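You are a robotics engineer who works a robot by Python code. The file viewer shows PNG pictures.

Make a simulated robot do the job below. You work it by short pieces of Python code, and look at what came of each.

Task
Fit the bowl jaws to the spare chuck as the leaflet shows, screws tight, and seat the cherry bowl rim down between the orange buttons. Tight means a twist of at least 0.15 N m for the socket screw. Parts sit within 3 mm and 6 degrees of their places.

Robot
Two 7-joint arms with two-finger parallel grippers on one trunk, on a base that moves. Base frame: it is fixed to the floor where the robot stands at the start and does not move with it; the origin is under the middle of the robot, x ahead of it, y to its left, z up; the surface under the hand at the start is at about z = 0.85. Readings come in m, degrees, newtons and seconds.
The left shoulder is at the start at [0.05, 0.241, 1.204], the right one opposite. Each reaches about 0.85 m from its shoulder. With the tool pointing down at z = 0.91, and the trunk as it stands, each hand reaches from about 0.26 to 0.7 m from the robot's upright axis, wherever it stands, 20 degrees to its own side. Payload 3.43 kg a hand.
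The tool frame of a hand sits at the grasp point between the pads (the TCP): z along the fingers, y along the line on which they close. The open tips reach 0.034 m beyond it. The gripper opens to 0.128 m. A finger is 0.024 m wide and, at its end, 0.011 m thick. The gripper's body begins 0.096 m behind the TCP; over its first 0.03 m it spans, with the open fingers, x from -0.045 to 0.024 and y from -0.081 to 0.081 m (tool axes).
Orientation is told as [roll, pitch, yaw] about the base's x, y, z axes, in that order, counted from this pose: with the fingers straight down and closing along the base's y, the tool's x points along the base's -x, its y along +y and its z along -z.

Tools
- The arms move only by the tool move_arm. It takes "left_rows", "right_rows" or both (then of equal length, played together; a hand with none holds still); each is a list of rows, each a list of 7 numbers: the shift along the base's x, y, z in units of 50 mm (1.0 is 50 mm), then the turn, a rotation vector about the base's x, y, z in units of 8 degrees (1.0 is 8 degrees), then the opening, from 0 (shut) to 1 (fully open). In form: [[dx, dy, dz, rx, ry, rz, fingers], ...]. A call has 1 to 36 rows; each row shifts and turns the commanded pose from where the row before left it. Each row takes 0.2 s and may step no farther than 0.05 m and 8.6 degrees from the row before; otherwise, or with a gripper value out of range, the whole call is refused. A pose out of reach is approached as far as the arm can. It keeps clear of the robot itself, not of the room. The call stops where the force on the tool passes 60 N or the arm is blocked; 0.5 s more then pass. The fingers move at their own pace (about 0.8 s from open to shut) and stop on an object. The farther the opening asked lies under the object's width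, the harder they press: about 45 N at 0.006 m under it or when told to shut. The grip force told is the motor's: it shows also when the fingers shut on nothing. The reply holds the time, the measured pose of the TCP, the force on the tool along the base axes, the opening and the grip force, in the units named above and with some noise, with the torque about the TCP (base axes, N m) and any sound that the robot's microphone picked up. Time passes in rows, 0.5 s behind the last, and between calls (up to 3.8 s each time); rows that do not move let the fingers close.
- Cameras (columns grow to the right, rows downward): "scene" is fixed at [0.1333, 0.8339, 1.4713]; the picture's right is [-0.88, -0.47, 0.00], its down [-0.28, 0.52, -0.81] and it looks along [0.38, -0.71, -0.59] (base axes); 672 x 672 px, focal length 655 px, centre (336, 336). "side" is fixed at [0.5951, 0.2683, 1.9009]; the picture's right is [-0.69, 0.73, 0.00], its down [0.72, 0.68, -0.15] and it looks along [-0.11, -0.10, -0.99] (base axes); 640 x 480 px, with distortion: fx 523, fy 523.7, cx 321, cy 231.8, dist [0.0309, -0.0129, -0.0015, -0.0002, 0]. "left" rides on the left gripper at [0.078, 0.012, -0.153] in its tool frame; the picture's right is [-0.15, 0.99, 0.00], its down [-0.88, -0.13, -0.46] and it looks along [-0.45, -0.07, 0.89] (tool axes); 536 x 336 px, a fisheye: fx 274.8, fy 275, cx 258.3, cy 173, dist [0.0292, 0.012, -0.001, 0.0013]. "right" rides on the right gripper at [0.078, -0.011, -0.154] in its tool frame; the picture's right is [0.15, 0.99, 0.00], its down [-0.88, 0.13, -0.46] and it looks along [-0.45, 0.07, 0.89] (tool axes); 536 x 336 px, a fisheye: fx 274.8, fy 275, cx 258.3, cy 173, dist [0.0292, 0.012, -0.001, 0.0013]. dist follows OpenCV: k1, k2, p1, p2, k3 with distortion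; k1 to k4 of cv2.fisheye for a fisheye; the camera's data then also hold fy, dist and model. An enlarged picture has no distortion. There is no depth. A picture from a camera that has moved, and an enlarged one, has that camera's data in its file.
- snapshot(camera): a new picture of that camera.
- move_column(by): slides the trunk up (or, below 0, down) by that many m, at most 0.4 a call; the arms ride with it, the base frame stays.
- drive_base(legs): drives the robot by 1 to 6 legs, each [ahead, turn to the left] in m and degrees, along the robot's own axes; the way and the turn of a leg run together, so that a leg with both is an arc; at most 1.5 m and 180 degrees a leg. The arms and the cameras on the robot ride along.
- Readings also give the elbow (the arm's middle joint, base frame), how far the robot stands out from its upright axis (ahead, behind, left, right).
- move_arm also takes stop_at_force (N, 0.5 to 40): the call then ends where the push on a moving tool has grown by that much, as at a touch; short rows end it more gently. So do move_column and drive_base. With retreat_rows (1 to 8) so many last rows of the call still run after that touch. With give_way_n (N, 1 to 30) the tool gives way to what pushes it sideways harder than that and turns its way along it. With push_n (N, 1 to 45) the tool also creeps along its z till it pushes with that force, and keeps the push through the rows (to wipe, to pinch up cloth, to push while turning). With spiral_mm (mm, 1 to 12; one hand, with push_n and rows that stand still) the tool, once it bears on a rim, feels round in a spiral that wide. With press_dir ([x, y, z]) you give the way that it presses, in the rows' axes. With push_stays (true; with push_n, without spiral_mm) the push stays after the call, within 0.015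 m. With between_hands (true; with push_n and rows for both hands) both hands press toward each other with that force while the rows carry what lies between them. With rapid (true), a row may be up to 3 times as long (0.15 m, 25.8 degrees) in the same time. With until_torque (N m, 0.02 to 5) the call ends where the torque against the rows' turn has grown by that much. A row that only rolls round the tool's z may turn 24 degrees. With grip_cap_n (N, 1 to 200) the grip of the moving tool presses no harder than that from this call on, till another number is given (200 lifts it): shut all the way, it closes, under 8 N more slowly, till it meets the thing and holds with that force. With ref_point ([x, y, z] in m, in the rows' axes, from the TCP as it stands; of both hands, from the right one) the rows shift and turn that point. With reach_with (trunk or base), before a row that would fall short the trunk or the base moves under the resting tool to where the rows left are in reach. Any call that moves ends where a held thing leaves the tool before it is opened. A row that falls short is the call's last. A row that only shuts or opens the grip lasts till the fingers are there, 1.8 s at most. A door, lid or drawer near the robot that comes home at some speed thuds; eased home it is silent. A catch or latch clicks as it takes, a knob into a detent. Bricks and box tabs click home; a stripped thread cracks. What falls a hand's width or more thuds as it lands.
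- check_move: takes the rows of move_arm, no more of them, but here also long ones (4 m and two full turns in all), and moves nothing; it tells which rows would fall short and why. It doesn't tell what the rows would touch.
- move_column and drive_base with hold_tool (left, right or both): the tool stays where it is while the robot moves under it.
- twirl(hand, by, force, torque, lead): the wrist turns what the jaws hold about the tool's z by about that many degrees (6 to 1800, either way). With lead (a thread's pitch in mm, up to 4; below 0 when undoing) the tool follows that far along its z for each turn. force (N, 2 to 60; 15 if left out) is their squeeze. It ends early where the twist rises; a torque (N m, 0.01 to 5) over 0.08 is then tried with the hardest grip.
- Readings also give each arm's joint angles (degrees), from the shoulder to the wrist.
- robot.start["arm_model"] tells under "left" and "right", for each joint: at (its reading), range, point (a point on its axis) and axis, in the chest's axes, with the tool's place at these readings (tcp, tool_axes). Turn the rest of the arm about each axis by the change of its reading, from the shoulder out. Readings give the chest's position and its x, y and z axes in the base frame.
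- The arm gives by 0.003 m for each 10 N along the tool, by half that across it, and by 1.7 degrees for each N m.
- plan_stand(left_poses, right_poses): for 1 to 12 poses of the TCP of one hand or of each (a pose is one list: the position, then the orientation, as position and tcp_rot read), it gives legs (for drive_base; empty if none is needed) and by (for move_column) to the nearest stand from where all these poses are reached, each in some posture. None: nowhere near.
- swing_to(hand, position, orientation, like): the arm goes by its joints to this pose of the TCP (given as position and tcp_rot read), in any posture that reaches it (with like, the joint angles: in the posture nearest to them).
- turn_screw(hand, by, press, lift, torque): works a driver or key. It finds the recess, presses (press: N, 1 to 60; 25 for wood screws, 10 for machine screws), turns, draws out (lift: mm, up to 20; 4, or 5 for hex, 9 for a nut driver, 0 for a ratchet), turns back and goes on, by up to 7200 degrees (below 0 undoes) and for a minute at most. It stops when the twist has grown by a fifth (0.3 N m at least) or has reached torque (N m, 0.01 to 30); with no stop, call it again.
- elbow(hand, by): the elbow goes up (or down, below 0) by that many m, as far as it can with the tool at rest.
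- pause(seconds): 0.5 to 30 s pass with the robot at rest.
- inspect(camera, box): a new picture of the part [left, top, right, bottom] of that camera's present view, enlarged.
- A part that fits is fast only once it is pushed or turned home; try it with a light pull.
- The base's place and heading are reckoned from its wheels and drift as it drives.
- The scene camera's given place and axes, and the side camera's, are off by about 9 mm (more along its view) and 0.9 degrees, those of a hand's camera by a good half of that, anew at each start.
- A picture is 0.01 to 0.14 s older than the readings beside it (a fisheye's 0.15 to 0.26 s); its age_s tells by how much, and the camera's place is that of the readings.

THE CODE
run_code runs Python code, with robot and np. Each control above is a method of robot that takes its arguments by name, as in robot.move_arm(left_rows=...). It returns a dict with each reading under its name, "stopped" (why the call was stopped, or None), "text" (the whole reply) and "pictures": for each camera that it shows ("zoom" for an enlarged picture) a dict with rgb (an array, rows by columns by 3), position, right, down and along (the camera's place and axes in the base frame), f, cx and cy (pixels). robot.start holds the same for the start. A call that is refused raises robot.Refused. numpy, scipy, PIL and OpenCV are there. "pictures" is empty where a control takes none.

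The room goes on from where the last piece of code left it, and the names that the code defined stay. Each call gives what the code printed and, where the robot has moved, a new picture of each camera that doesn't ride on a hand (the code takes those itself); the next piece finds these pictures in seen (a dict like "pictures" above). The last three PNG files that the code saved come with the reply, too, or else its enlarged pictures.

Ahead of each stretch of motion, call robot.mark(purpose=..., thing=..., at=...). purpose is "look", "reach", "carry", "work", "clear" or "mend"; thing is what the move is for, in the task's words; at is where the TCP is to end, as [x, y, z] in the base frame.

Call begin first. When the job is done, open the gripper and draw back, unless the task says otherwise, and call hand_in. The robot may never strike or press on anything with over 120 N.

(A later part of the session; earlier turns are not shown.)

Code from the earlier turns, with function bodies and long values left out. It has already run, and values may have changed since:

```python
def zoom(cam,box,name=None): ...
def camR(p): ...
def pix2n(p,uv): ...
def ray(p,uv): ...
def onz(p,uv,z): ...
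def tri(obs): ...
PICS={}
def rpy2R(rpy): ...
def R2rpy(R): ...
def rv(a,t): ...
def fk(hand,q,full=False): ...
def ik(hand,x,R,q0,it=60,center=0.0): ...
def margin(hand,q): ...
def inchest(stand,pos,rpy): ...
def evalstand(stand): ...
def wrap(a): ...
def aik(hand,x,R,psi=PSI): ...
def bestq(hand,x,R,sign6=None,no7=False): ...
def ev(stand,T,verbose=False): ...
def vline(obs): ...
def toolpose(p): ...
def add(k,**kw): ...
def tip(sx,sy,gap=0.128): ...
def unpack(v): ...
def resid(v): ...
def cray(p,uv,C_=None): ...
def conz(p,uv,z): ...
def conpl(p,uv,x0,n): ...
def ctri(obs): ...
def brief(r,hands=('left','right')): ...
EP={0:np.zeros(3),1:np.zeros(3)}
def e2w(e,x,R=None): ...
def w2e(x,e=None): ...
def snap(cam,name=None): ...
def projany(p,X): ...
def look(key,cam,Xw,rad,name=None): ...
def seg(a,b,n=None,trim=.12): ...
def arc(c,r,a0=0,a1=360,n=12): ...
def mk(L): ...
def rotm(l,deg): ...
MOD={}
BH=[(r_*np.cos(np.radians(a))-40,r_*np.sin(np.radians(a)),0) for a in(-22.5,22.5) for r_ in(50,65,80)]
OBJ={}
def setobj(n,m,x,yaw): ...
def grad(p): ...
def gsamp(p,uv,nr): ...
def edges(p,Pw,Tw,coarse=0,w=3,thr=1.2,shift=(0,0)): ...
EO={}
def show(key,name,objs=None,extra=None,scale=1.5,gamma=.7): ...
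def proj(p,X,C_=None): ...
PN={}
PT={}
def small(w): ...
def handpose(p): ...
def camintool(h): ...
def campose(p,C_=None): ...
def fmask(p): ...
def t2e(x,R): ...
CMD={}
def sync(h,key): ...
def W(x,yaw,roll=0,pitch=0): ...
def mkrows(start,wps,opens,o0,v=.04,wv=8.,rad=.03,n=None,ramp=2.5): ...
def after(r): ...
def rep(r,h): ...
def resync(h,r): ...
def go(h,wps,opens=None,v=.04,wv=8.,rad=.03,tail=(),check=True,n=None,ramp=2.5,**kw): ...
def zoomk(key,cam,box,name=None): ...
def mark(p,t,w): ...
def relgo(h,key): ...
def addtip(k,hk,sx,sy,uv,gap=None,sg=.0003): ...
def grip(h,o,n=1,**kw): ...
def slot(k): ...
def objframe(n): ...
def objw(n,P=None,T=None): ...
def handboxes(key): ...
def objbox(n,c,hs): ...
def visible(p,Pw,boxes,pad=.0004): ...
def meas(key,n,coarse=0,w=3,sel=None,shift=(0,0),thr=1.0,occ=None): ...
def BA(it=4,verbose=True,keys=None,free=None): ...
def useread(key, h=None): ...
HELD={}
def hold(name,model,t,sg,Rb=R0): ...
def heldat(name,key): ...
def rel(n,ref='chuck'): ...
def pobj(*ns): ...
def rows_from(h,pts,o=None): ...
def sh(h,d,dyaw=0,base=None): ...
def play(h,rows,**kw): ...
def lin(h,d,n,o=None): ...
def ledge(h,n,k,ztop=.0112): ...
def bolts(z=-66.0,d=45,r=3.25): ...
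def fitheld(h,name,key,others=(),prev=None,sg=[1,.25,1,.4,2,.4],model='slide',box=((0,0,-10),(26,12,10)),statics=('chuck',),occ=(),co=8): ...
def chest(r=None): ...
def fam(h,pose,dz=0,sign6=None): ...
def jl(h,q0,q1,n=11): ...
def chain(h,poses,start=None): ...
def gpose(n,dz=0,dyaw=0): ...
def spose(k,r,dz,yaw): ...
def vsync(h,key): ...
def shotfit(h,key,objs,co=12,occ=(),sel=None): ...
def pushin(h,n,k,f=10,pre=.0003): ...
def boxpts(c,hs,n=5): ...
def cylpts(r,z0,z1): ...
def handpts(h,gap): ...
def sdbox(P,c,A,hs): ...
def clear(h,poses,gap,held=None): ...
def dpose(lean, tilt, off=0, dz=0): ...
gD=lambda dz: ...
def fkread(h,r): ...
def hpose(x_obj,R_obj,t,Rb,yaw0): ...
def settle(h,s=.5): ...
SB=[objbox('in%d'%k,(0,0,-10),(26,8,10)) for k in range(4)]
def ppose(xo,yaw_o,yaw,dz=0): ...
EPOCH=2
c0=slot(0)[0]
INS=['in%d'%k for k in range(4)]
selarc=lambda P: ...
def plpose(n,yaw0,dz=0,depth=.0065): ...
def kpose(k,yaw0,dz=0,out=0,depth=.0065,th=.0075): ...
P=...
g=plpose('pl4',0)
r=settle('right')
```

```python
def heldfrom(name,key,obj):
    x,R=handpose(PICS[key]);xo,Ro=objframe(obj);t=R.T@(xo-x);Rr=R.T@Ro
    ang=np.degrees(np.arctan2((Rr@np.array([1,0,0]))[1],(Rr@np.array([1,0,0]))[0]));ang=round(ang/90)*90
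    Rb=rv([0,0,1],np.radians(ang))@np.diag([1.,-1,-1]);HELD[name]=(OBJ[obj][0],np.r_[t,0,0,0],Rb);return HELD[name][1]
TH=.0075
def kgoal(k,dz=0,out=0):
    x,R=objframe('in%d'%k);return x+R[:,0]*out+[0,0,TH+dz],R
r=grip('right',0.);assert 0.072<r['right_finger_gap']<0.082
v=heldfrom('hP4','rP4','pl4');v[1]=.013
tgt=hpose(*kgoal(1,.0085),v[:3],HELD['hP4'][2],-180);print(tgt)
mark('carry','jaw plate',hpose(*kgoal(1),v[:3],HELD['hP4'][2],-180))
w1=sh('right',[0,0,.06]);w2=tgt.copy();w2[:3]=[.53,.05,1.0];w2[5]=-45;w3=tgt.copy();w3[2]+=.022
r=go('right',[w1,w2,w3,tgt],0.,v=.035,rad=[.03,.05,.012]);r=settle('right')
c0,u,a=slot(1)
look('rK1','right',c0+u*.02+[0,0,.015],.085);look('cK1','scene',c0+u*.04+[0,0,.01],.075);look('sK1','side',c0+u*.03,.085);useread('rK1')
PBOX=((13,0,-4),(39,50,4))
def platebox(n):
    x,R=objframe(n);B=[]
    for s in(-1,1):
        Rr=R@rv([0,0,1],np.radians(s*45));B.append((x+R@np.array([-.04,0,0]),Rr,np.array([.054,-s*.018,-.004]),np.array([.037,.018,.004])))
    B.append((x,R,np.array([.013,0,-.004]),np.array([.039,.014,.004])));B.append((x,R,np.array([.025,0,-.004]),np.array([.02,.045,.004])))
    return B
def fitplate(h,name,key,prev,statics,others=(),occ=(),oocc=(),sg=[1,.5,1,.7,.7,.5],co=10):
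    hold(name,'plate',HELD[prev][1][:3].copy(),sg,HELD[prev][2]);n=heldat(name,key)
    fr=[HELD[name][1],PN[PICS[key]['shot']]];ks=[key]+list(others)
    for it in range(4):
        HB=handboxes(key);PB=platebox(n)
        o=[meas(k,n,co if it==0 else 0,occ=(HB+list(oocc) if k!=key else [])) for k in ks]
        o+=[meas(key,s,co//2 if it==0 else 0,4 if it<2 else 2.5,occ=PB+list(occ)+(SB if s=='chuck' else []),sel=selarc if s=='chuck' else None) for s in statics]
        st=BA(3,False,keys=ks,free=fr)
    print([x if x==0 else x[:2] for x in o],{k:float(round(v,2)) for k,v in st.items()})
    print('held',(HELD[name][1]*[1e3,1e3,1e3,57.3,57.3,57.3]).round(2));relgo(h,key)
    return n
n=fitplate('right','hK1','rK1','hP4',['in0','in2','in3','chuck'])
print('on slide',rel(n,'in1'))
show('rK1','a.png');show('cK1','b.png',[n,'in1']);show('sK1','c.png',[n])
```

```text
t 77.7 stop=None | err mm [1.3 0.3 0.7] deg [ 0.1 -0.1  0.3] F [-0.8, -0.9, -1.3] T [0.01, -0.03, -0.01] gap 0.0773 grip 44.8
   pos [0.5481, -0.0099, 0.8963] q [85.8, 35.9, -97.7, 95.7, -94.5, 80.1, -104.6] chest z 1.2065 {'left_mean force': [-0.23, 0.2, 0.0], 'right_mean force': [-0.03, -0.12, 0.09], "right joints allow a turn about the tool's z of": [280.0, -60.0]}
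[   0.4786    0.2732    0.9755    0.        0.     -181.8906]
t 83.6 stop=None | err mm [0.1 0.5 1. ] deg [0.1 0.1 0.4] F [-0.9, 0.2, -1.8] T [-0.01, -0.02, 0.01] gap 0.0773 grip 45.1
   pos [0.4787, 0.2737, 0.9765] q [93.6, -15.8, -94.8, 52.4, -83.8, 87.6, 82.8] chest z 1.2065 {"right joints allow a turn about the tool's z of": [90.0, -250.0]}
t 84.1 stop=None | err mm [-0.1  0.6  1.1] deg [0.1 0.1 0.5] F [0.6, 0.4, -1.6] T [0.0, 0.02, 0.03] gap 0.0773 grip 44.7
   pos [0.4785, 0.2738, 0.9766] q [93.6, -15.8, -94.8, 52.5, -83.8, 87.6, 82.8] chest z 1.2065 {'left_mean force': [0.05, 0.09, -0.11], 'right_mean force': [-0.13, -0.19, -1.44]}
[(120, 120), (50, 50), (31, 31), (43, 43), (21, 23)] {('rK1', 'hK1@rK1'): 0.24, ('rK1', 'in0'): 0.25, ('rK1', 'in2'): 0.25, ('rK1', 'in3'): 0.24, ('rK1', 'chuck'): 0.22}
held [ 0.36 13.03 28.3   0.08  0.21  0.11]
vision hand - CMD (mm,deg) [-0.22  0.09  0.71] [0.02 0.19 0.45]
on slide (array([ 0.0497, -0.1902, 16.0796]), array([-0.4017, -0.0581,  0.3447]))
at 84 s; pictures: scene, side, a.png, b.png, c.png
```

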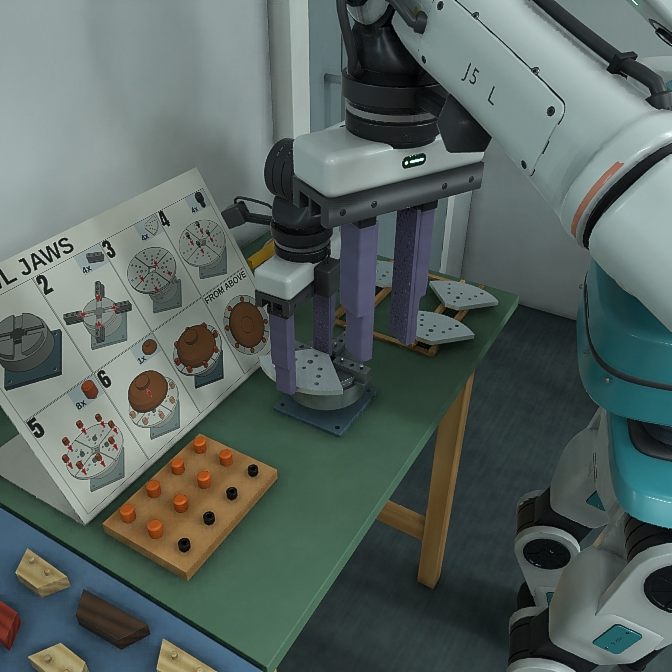

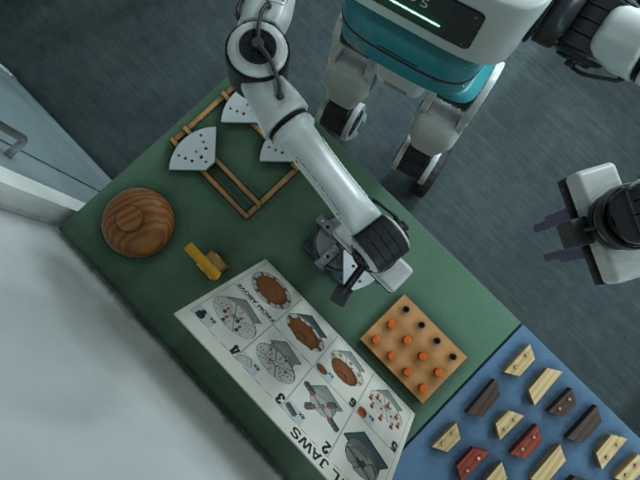

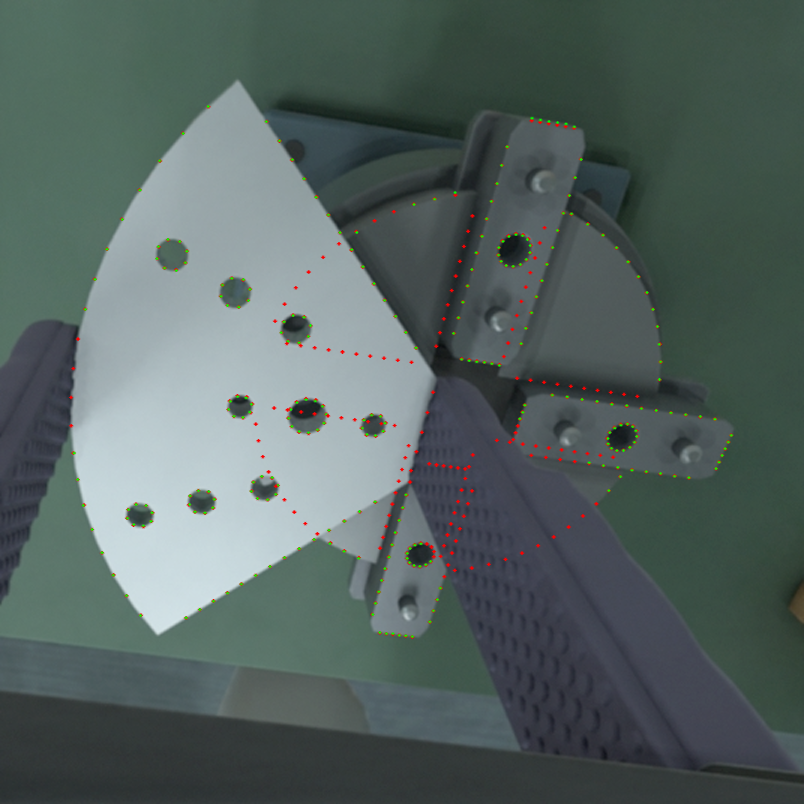

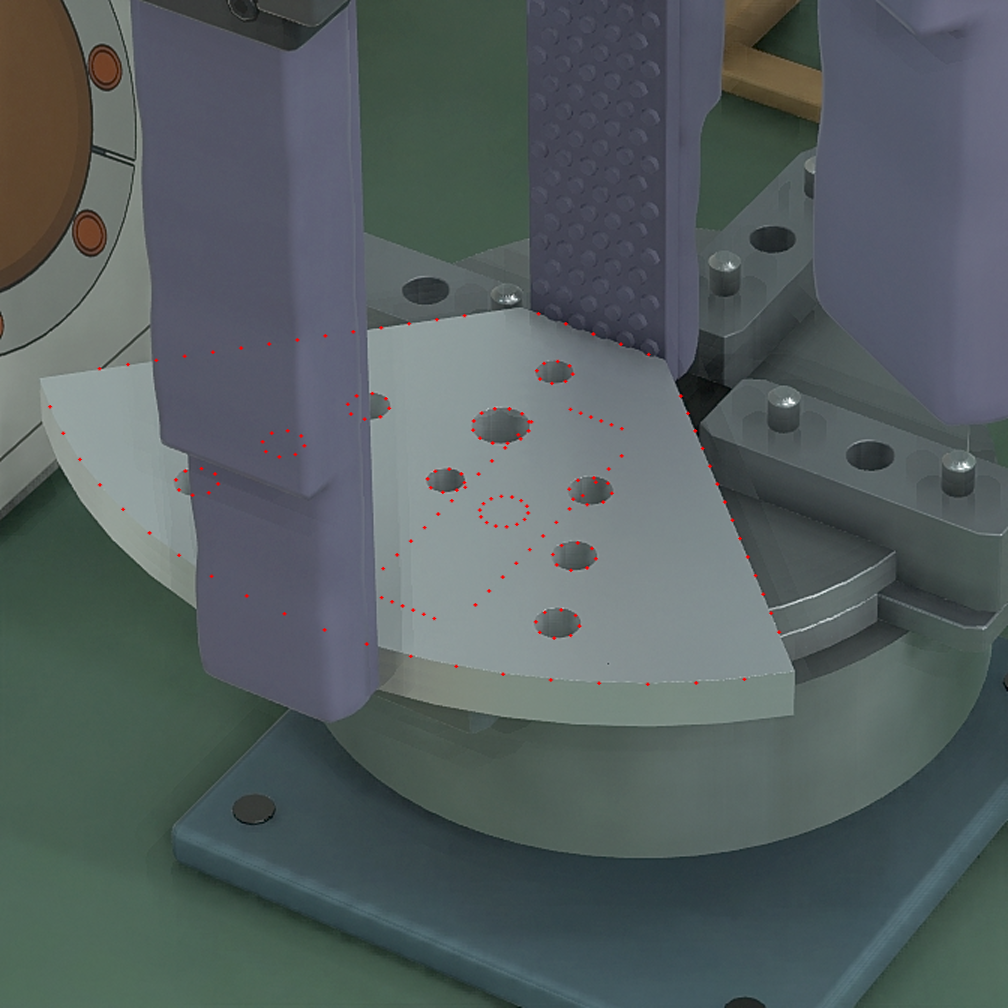

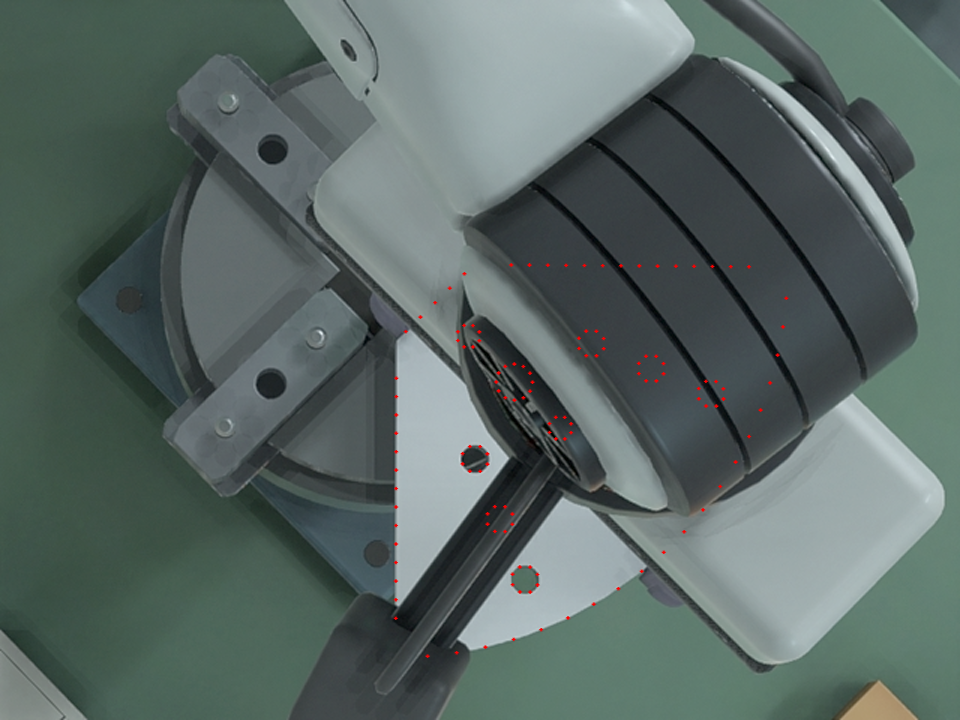

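```python
x,R=objframe(n);Pc=x+R@np.array([.0257,.0644,0]);d_=cray(PICS['cK1'],[(793/1.5,715/1.5)])[1][0];nn=np.array([d_[0],d_[1],0])
print('thickness',(conpl(PICS['cK1'],[(793/1.5,672/1.5),(793/1.5,715/1.5)],Pc,nn)-Pc)[:,2]*1e3)
TH=.007
def lower(h,n,k,f=6,over=.0015):
    x,R=objframe(n);xg,Rg=kgoal(k);d=xg-x;dy=float(wrap(np.degrees(np.arctan2(Rg[1,0],Rg[0,0])-np.arctan2(R[1,0],R[0,0]))))
    xt=e2w(EPOCH,CMD[h][:3]);dd=d+(rv([0,0,1],np.radians(dy))-np.eye(3))@(xt-x)
    print('move',dd*1e3,dy)
    first=lin(h,[dd[0],dd[1],-.0005],1);first[0][5]=dy/8
    rest=-dd[2]-.0005+over;m=int(np.ceil(rest/.0012))
    return play(h,first+lin(h,[0,0,-rest],m)+lin(h,[0,0,0],1),stop_at_force=f)
vsync('right','rK1')
r=lower('right',n,1);r=settle('right')
look('rK1b','right',c0+u*.02+[0,0,.015],.085);look('cK1b','scene',c0+u*.04+[0,0,.01],.075);useread('rK1b')
n=fitplate('right','hK1b','rK1b','hK1',['in0','in2','in3','chuck'],['cK1b'])
print('on slide',rel(n,'in1'))
show('rK1b','a.png',[]);show('cK1b','b.png',[])
```

```text
thickness [-0.0194 -7.9105]
vision hand - CMD (mm,deg) [-0.22  0.09  0.71] [0.02 0.19 0.45]
move [-0.1135 -0.0423 -9.0796] -0.3446819354914794
t 86.4 stop=None | err mm [-0.1  0.8  3.7] deg [ 0.2  0.  -0.1] F [0.2, 0.3, 4.1] T [-0.06, 0.0, 0.0] gap 0.0773 grip 44.4
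   pos [0.4782, 0.2741, 0.9693] q [92.8, -16.0, -95.4, 52.1, -84.2, 87.0, 83.1] chest z 1.2066 {"right joints allow a turn about the tool's z of": [90.0, -250.0]}
t 86.9 stop=None | err mm [-0.1  0.8  3.7] deg [ 0.2  0.  -0.1] F [0.6, -0.1, 4.3] T [-0.08, 0.05, 0.03] gap 0.0773 grip 44.3
   pos [0.4782, 0.2741, 0.9693] q [92.8, -16.0, -95.4, 52.1, -84.2, 87.0, 83.1] chest z 1.2065 {'left_mean force': [-0.22, -0.22, -0.31], 'right_mean force': [-0.03, -0.16, 4.67]}
[(120, 120), (88, 88), (50, 50), (28, 28), (44, 44), (23, 24)] {('rK1b', 'hK1b@rK1b'): 0.22, ('cK1b', 'hK1b@rK1b'): 0.24, ('rK1b', 'in0'): 0.25, ('rK1b', 'in2'): 0.25, ('rK1b', 'in3'): 0.22, ('rK1b', 'chuck'): 0.29}
held [ 0.41 13.02 28.24  0.19  0.23  0.11]
vision hand - CMD (mm,deg) [0.36 0.06 2.47] [ 0.15  0.08 -0.15]
on slide (array([ 0.0216, -0.3258,  8.0583]), array([-0.315 , -0.0474, -0.1551]))
at 87 s; pictures: scene, side, a.png, b.png
```

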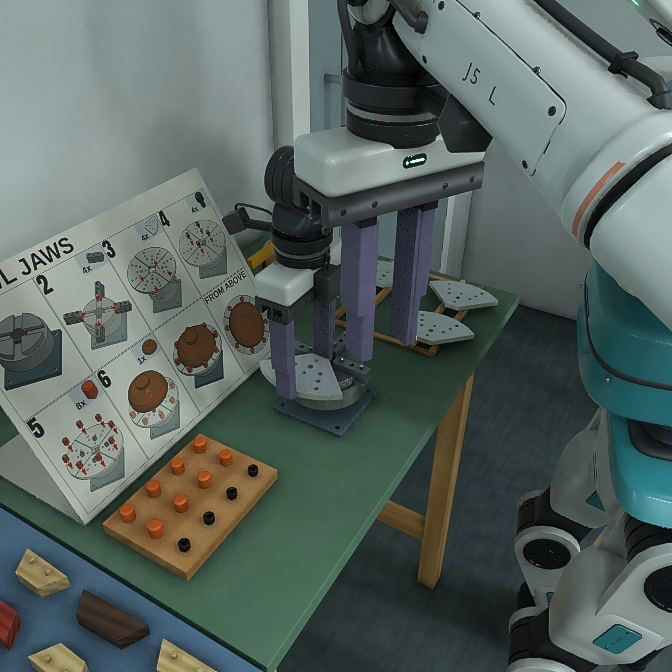

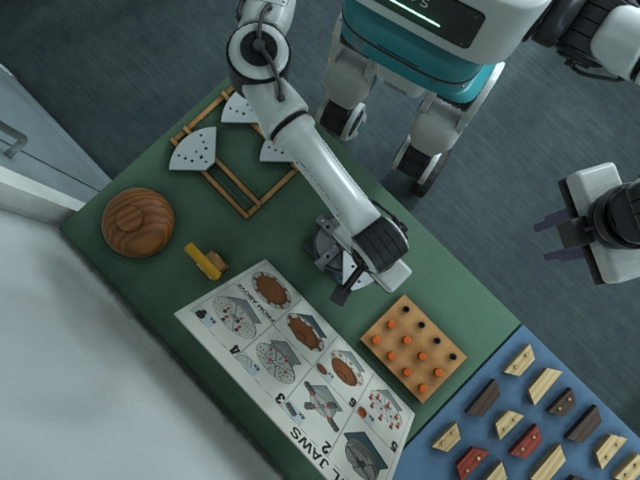

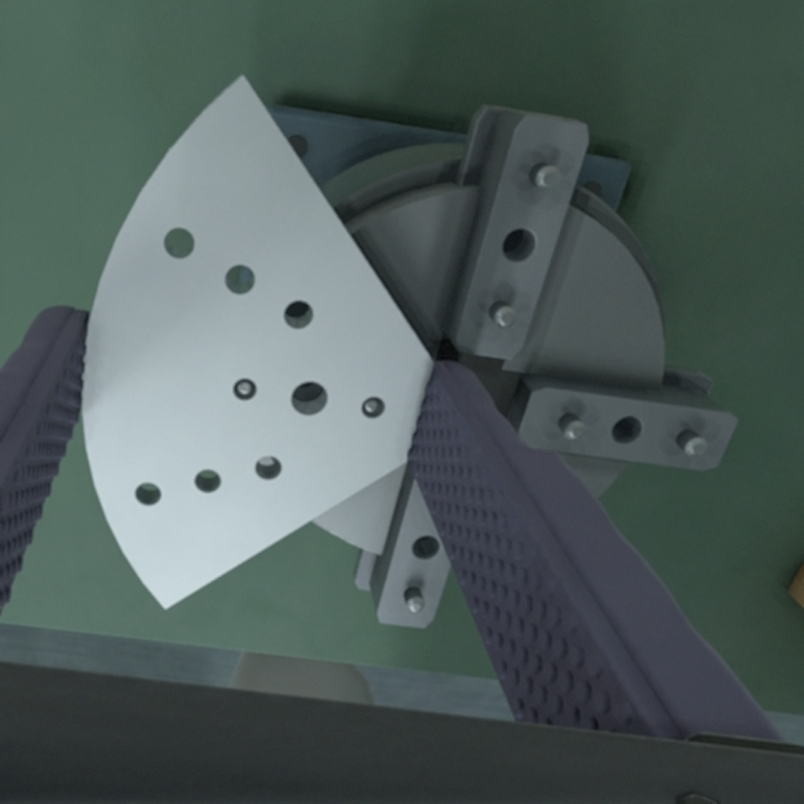

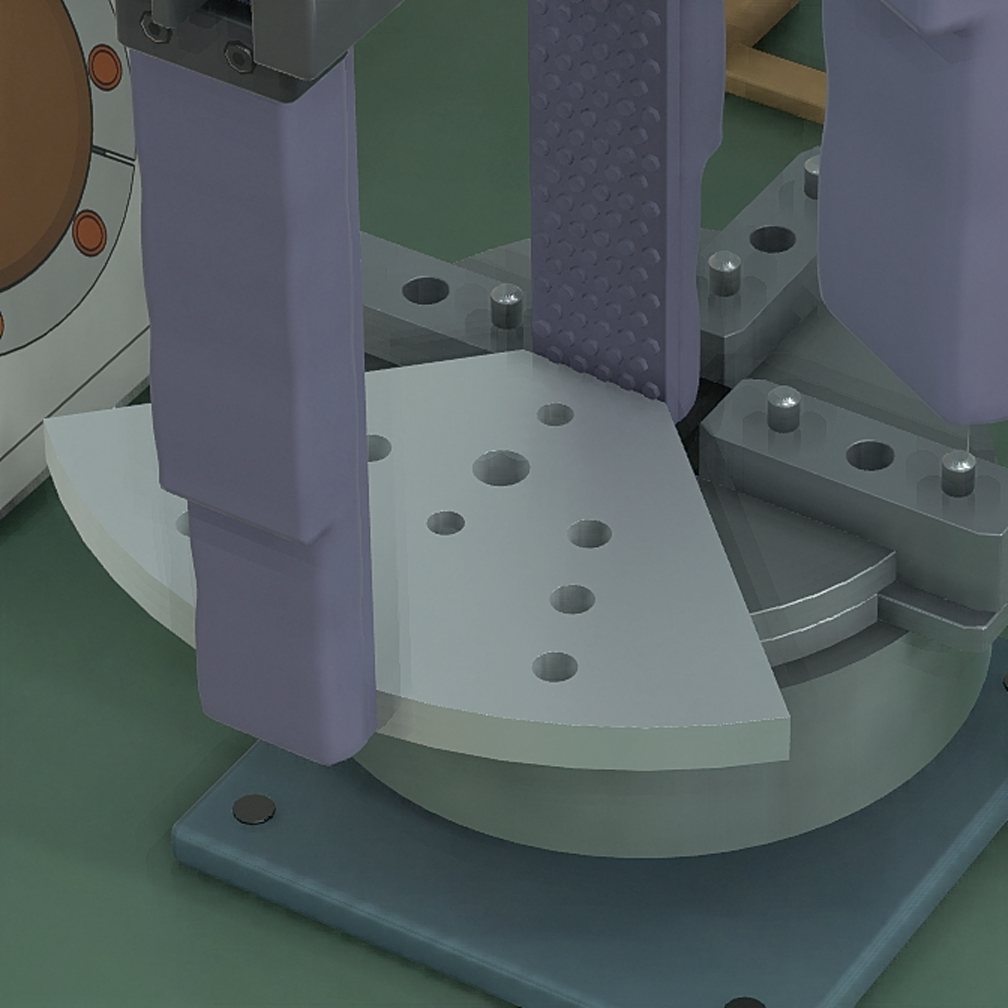

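```python
TH=.008
def park_obj(name,n):
    x,R=objframe(n);setobj(name,OBJ[n][0],x,np.degrees(np.arctan2(R[1,0],R[0,0])))
park_obj('pk1',n)
def release(h,o,thing,up=.03):
    mark('clear',thing,sh(h,[0,0,up]));r=grip(h,o)
    CMD[h][2]=r[h+'_position'][2]-.0006 if abs(CMD[h][2]-r[h+'_position'][2])<.004 else CMD[h][2]
    return r
r=release('right',.68,'jaw plate')
g=plpose('pl3',-180,depth=.007);mark('reach','jaw plate',g)
w=plpose('pl3',-180,.075);w[1]+=.03
r=go('right',[sh('right',[0,0,.035]),w,plpose('pl3',-180,.03),g],[.68,.7,.7,.7],v=.04,rad=[.02,.05,.02]);r=settle('right')
look('rP3','right',OBJ['pl3'][1][:3]+[0,-.013,0],.072);shotfit('right','rP3',['pl3']);vsync('right','rP3');show('rP3','a.png')
look('s5_ch','side',slot(0)[0],.1);look('c5_ch','scene',slot(0)[0],.1)
```

```text
t 88.2 stop=None | err mm [-0.2  0.7  3.6] deg [ 0.1  0.  -0.1] F [0.5, -0.3, -0.1] T [-0.01, 0.01, -0.04] gap 0.0869 grip 0.0
   pos [0.4781, 0.274, 0.9692] q [92.8, -15.9, -95.4, 52.3, -84.2, 86.9, 83.2] chest z 1.2065 {'left_mean force': [0.16, 0.0, -0.06], 'right_mean force': [0.3, -0.06, -0.14], "right joints allow a turn about the tool's z of": [90.0, -250.0]}
t 91.5 stop=None | err mm [ 1.6  1.4 -4.7] deg [-0.2 -0.2 -0.1] F [1.1, 0.4, -0.2] T [-0.01, -0.02, 0.0] gap 0.0892 grip 0.0
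   pos [0.5448, -0.1232, 0.8903] q [87.5, 54.7, -101.4, 104.3, -94.7, 77.2, 65.4] chest z 1.2067 {"right joints allow a turn about the tool's z of": [100.0, -230.0]}
t 92.0 stop=None | err mm [ 1.3  1.3 -4.6] deg [-0.2 -0.1 -0.1] F [0.4, 0.3, 0.7] T [-0.01, 0.02, 0.01] gap 0.0892 grip 0.0
   pos [0.5445, -0.1233, 0.8904] q [87.5, 54.8, -101.4, 104.4, -94.7, 77.2, 65.4] chest z 1.2067 {'left_mean force': [-0.36, -0.15, 0.28], 'right_mean force': [0.1, -0.02, 0.11]}
[(124, 129)] {'pl3': 0.24}
pl3 in tool [ -1.42 -12.95  21.72] yaw 90.08
vision hand - CMD (mm,deg) [ 1.43 -0.07 -5.33] [-0.21 -0.07 -0.08]
at 92 s; pictures: scene, side, a.png
```

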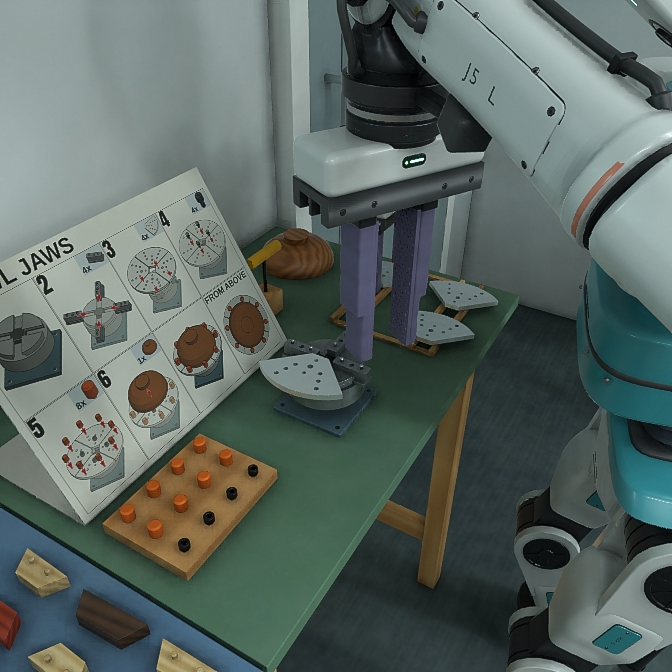

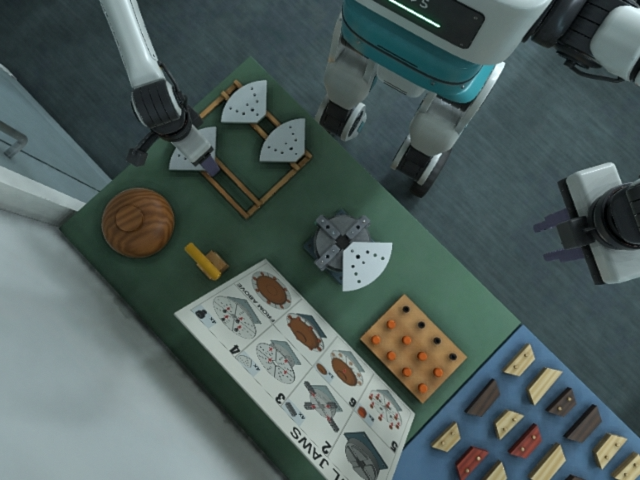

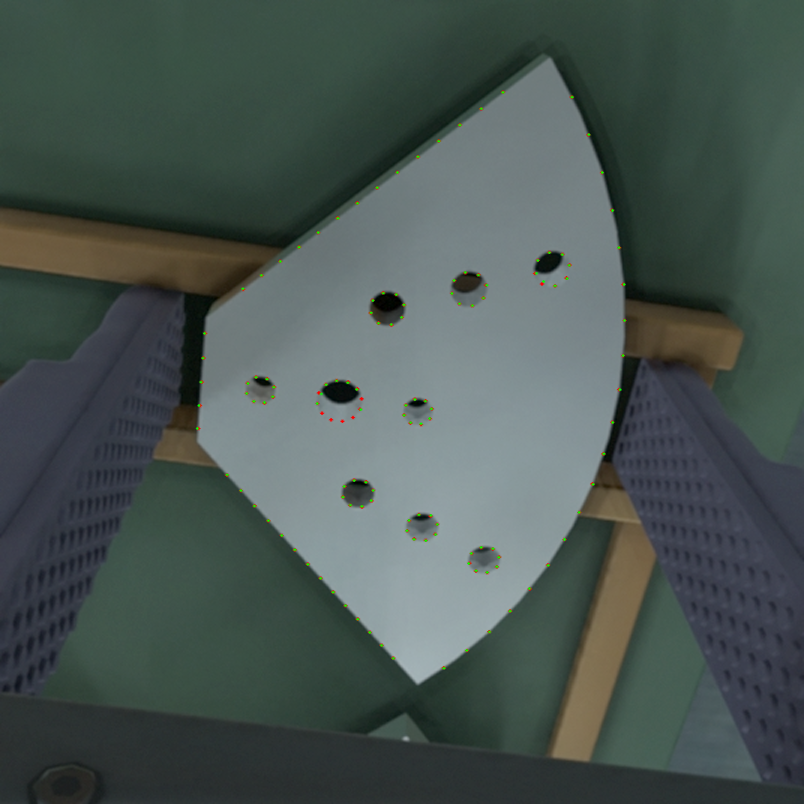

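```python
CMD['right'][:3]-=np.array([.98,-.14,-1.35])*1e-3
def vsync(h,key,gain=.3):
    x,e=relgo(h,key);CMD[h][:3]+=gain*(x-CMD[h][:3])
def release(h,o,thing,up=.03):
    mark('clear',thing,sh(h,[0,0,up]));return grip(h,o)
r=play('right',lin('right',[-.0014,0,.0052],2,o=.66));r=settle('right')
look('rP3b','right',OBJ['pl3'][1][:3]+[0,-.013,0],.072);shotfit('right','rP3b',['pl3']);vsync('right','rP3b')
for k,q_ in(('s5_ch','pk1'),('c5_ch','pk1')):print(meas(k,q_,3,occ=handboxes('l4_blk')))
BA(4);print(rel('pk1','in1'))
```

```text
t 92.8 stop=None | err mm [0.9 0.6 1.4] deg [-0.2 -0.1  0. ] F [-0.4, -0.3, 0.4] T [0.0, 0.01, -0.05] gap 0.0844 grip 0.0
   pos [0.5432, -0.1239, 0.8976] q [88.1, 55.1, -101.0, 105.1, -94.3, 78.1, 65.7] chest z 1.2067 {"right joints allow a turn about the tool's z of": [100.0, -230.0]}
t 93.3 stop=None | err mm [1.  0.8 1.3] deg [-0.2 -0.1  0. ] F [-0.3, -0.2, 0.0] T [-0.02, 0.01, -0.03] gap 0.0844 grip 0.0
   pos [0.5433, -0.1237, 0.8975] q [88.1, 55.1, -101.0, 105.1, -94.3, 78.1, 65.7] chest z 1.2067 {'left_mean force': [0.56, -0.02, 0.16], 'right_mean force': [0.37, 0.01, -0.12]}
[(125, 129)] {'pl3': 0.24}
pl3 in tool [ -0.13 -12.75  28.84] yaw 90.12
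vision hand - CMD (mm,deg) [1.08 0.08 0.57] [-0.2  -0.04 -0.04]
(129, 129, array([-1., -1.]))
(128, 129, array([0., 0.]))
scene [-1.81 -3.79 -5.65] [ 0.392  0.011 -0.572] sd [1.23 0.59 0.79]
side [-1.26 -0.05 -5.17] [-0.253  0.155 -0.296] sd [1.11 0.95 0.67]
left [ 3.08  5.02 -4.27] [-0.323  0.112  0.412] sd [0.36 0.38 0.39]
right [-5.54  2.56  4.68] [-0.235 -0.217 -0.115] sd [0.2  0.22 0.28]
EP {0: array([0., 0., 0.]), 1: array([ 0.64, -3.24, -0.23]), 2: array([ 2.09, -3.41, -0.35])} SC {'chuck': 0.0022, 'slide': 0.0011, 'plate': 0.0006, 'screw': 0.0, 'bolts': 0.0}
bad {}
(array([-0.1298, -0.3665,  7.989 ]), array([ 0.    ,  0.    , -0.1754]))
at 93 s; pictures: scene, side, 320_zoom.png
```

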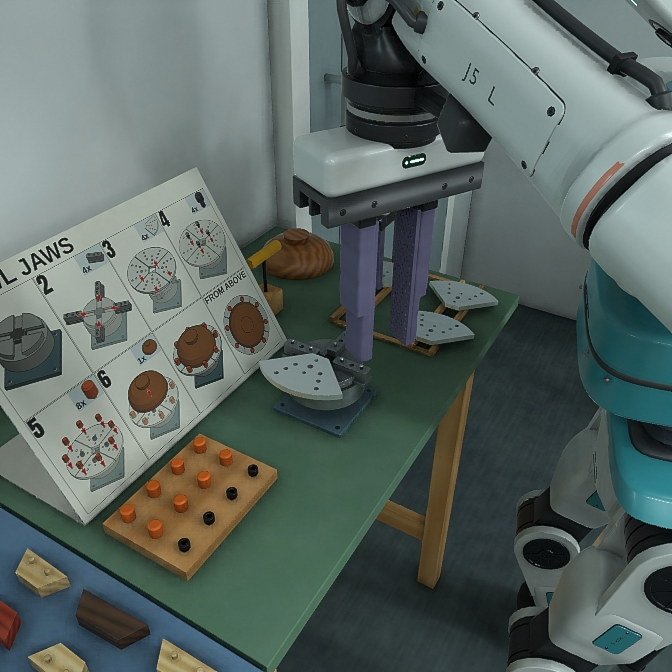

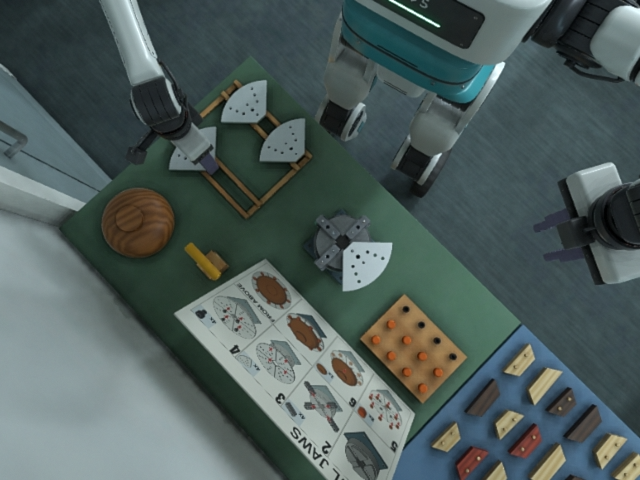

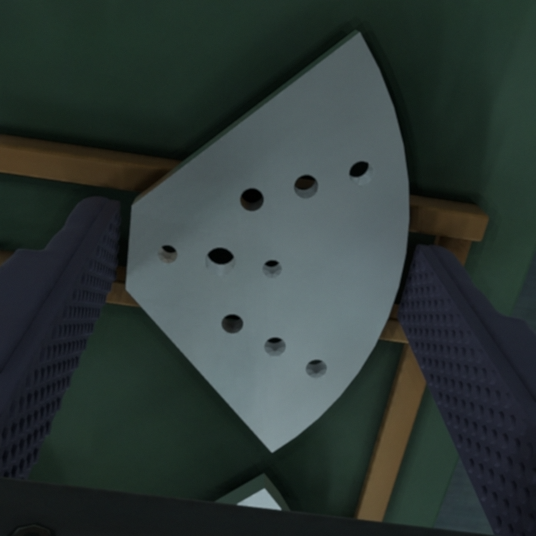

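```python
def carryplate(pl,key,hn,k,yaw,mids):
    r=grip('right',0.);assert 0.072<r['right_finger_gap']<0.082
    v=heldfrom(hn,key,pl);v[1]=np.sign(v[1])*.013
    tgt=hpose(*kgoal(k,.0115),v[:3],HELD[hn][2],yaw)
    mark('carry','jaw plate',hpose(*kgoal(k),v[:3],HELD[hn][2],yaw))
    w3=tgt.copy();w3[2]+=.018
    r=go('right',mids+[w3,tgt],0.,v=.035,rad=[.03]*len(mids)+[.012]);return settle('right')
r=carryplate('pl3','rP3b','hP3',0,-90,[sh('right',[0,0,.06]),W([.54,0.0,1.0],-150)])
c0,u,a=slot(0)
look('rK0','right',c0+u*.015+[0,.01,.015],.095);look('cK0','scene',c0+u*.04+[0,0,.01],.075);useread('rK0')
PKB=platebox('pk1')
n=fitplate('right','hK0','rK0','hP3',['in2','in3','pk1'],['cK0'])
print('on slide',rel(n,'in0'))
show('rK0','a.png');show('cK0','b.png')
```

```text
t 94.5 stop=None | err mm [0.7 0.9 1.1] deg [-0.2 -0.1  0. ] F [-0.4, -0.1, 0.3] T [-0.01, 0.03, 0.01] gap 0.0769 grip 45.2
   pos [0.5433, -0.1236, 0.8974] q [88.1, 55.1, -101.0, 105.1, -94.3, 78.0, 65.7] chest z 1.2067 {'left_mean force': [-0.01, 0.02, -0.13], 'right_mean force': [-0.08, 0.0, -0.05], "right joints allow a turn about the tool's z of": [100.0, -230.0]}
t 98.1 stop=None | err mm [ 1.7 -0.1  2.4] deg [ 0.1 -0.2 -0.2] F [-0.3, -0.1, -0.8] T [0.01, 0.03, 0.0] gap 0.0769 grip 44.9
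   pos [0.5315, 0.2187, 0.9825] q [93.2, -5.8, -92.9, 56.9, -85.7, 89.1, -12.2] chest z 1.2047 {"right joints allow a turn about the tool's z of": [180.0, -160.0]}
t 98.6 stop=None | err mm [1.4 0.1 2.7] deg [ 0.1 -0.2 -0.2] F [-0.2, 1.6, -1.0] T [0.0, 0.06, 0.02] gap 0.0769 grip 44.9
   pos [0.5312, 0.2189, 0.9828] q [93.3, -5.8, -92.9, 57.0, -85.7, 89.1, -12.2] chest z 1.2047 {'left_mean force': [0.1, 0.09, 0.06], 'right_mean force': [0.28, 0.16, -1.2]}
[(115, 120), (102, 103), (50, 50), (5, 5), (129, 129)] {('rK0', 'hK0@rK0'): 0.28, ('cK0', 'hK0@rK0'): 0.27, ('rK0', 'in2'): 0.25, ('rK0', 'in3'): 0.24, ('rK0', 'pk1'): 0.24}
held [  0.27 -12.87  28.62  -0.14   0.2   -0.09]
vision hand - CMD (mm,deg) [ 1.21 -0.39  0.95] [ 0.07 -0.14 -0.17]
on slide (array([ 1.3923, -0.2015, 20.4422]), array([ 0.0594, -0.2145, -0.0755]))
at 99 s; pictures: scene, side, a.png, b.png
```

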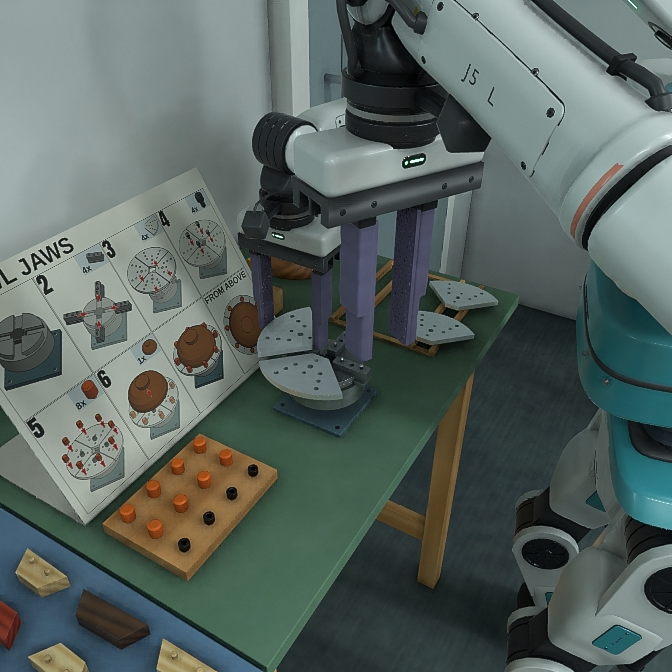

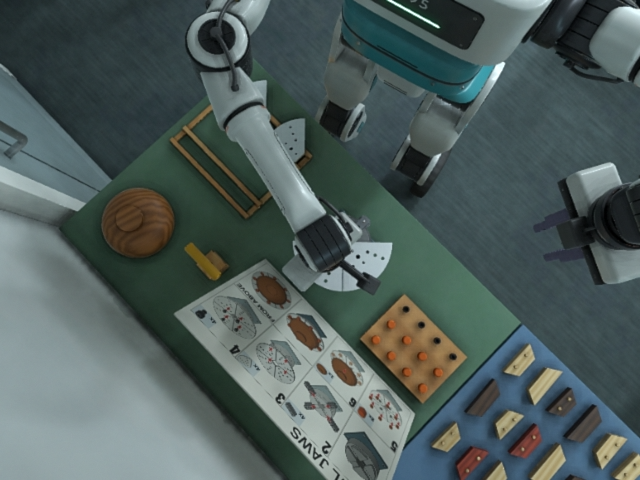

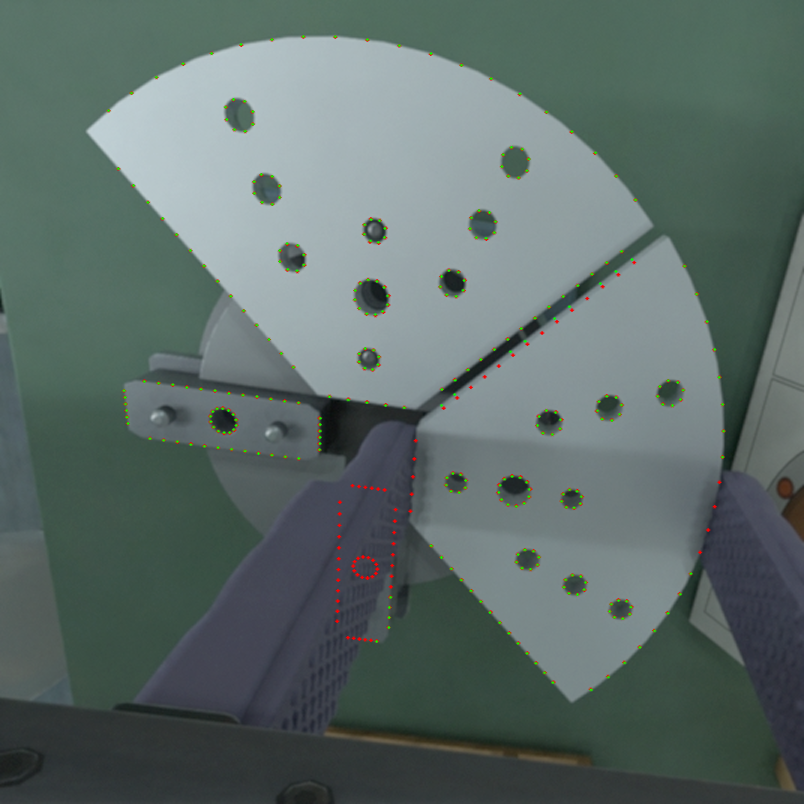

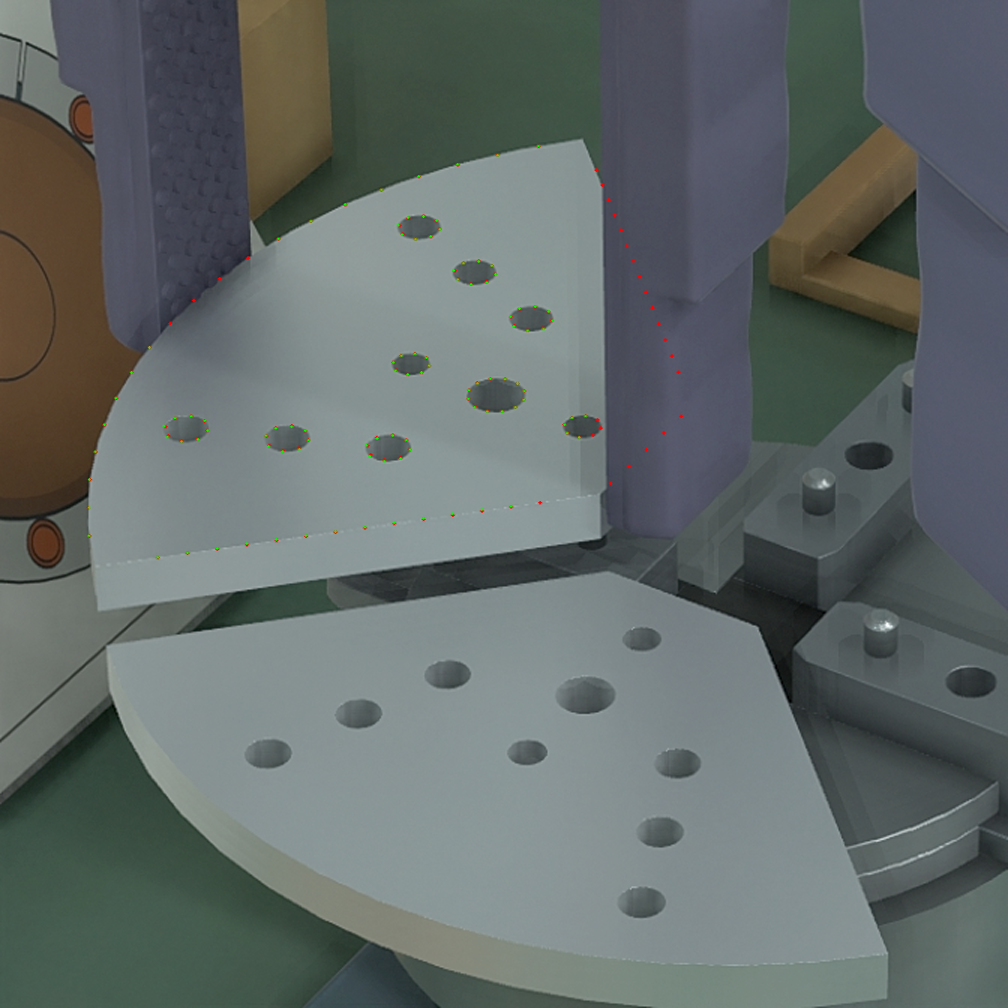

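```python
vsync('right','rK0')
r=lower('right',n,0,over=.001);r=settle('right')
look('rK0b','right',c0+u*.015+[0,.01,.015],.095);look('cK0b','scene',c0+u*.04+[0,0,.01],.075);useread('rK0b')
n=fitplate('right','hK0b','rK0b','hK0',['in2','pk1'],['cK0b'])
print('on slide',rel(n,'in0'))
show('rK0b','a.png',[]);show('cK0b','b.png',[])
```

```text
vision hand - CMD (mm,deg) [ 1.21 -0.39  0.95] [ 0.07 -0.14 -0.17]
move [ -1.3835   0.2679 -12.4422] 0.07552469770234893
t 101.4 stop=None | err mm [0.6 0.1 2.5] deg [-0.2  0.  -0.2] F [1.1, -0.4, 3.9] T [-0.01, 0.15, 0.04] gap 0.0769 grip 44.8
   pos [0.5294, 0.219, 0.9695] q [92.0, -6.0, -93.5, 56.8, -86.2, 88.0, -12.1] chest z 1.2048 {"right joints allow a turn about the tool's z of": [180.0, -160.0]}
t 101.9 stop=None | err mm [0.6 0.1 2.5] deg [-0.2  0.  -0.2] F [0.6, -0.2, 4.3] T [-0.01, 0.14, 0.03] gap 0.0769 grip 45.3
   pos [0.5294, 0.219, 0.9695] q [92.0, -6.0, -93.5, 56.8, -86.2, 88.1, -12.1] chest z 1.2047 {'left_mean force': [-0.17, 0.31, 0.0], 'right_mean force': [0.42, -0.66, 3.8]}
[(120, 120), (103, 103), (48, 48), (129, 129)] {('rK0b', 'hK0b@rK0b'): 0.25, ('cK0b', 'hK0b@rK0b'): 0.25, ('rK0b', 'in2'): 0.25, ('rK0b', 'pk1'): 0.25}
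held [  0.05 -12.78  29.07  -0.11  -0.05  -0.02]
vision hand - CMD (mm,deg) [0.87 0.34 1.97] [-0.16  0.01 -0.32]
on slide (array([-0.0249,  0.4996,  7.9006]), array([-0.0389,  0.0548, -0.2229]))
at 102 s; pictures: scene, side, a.png, b.png
```

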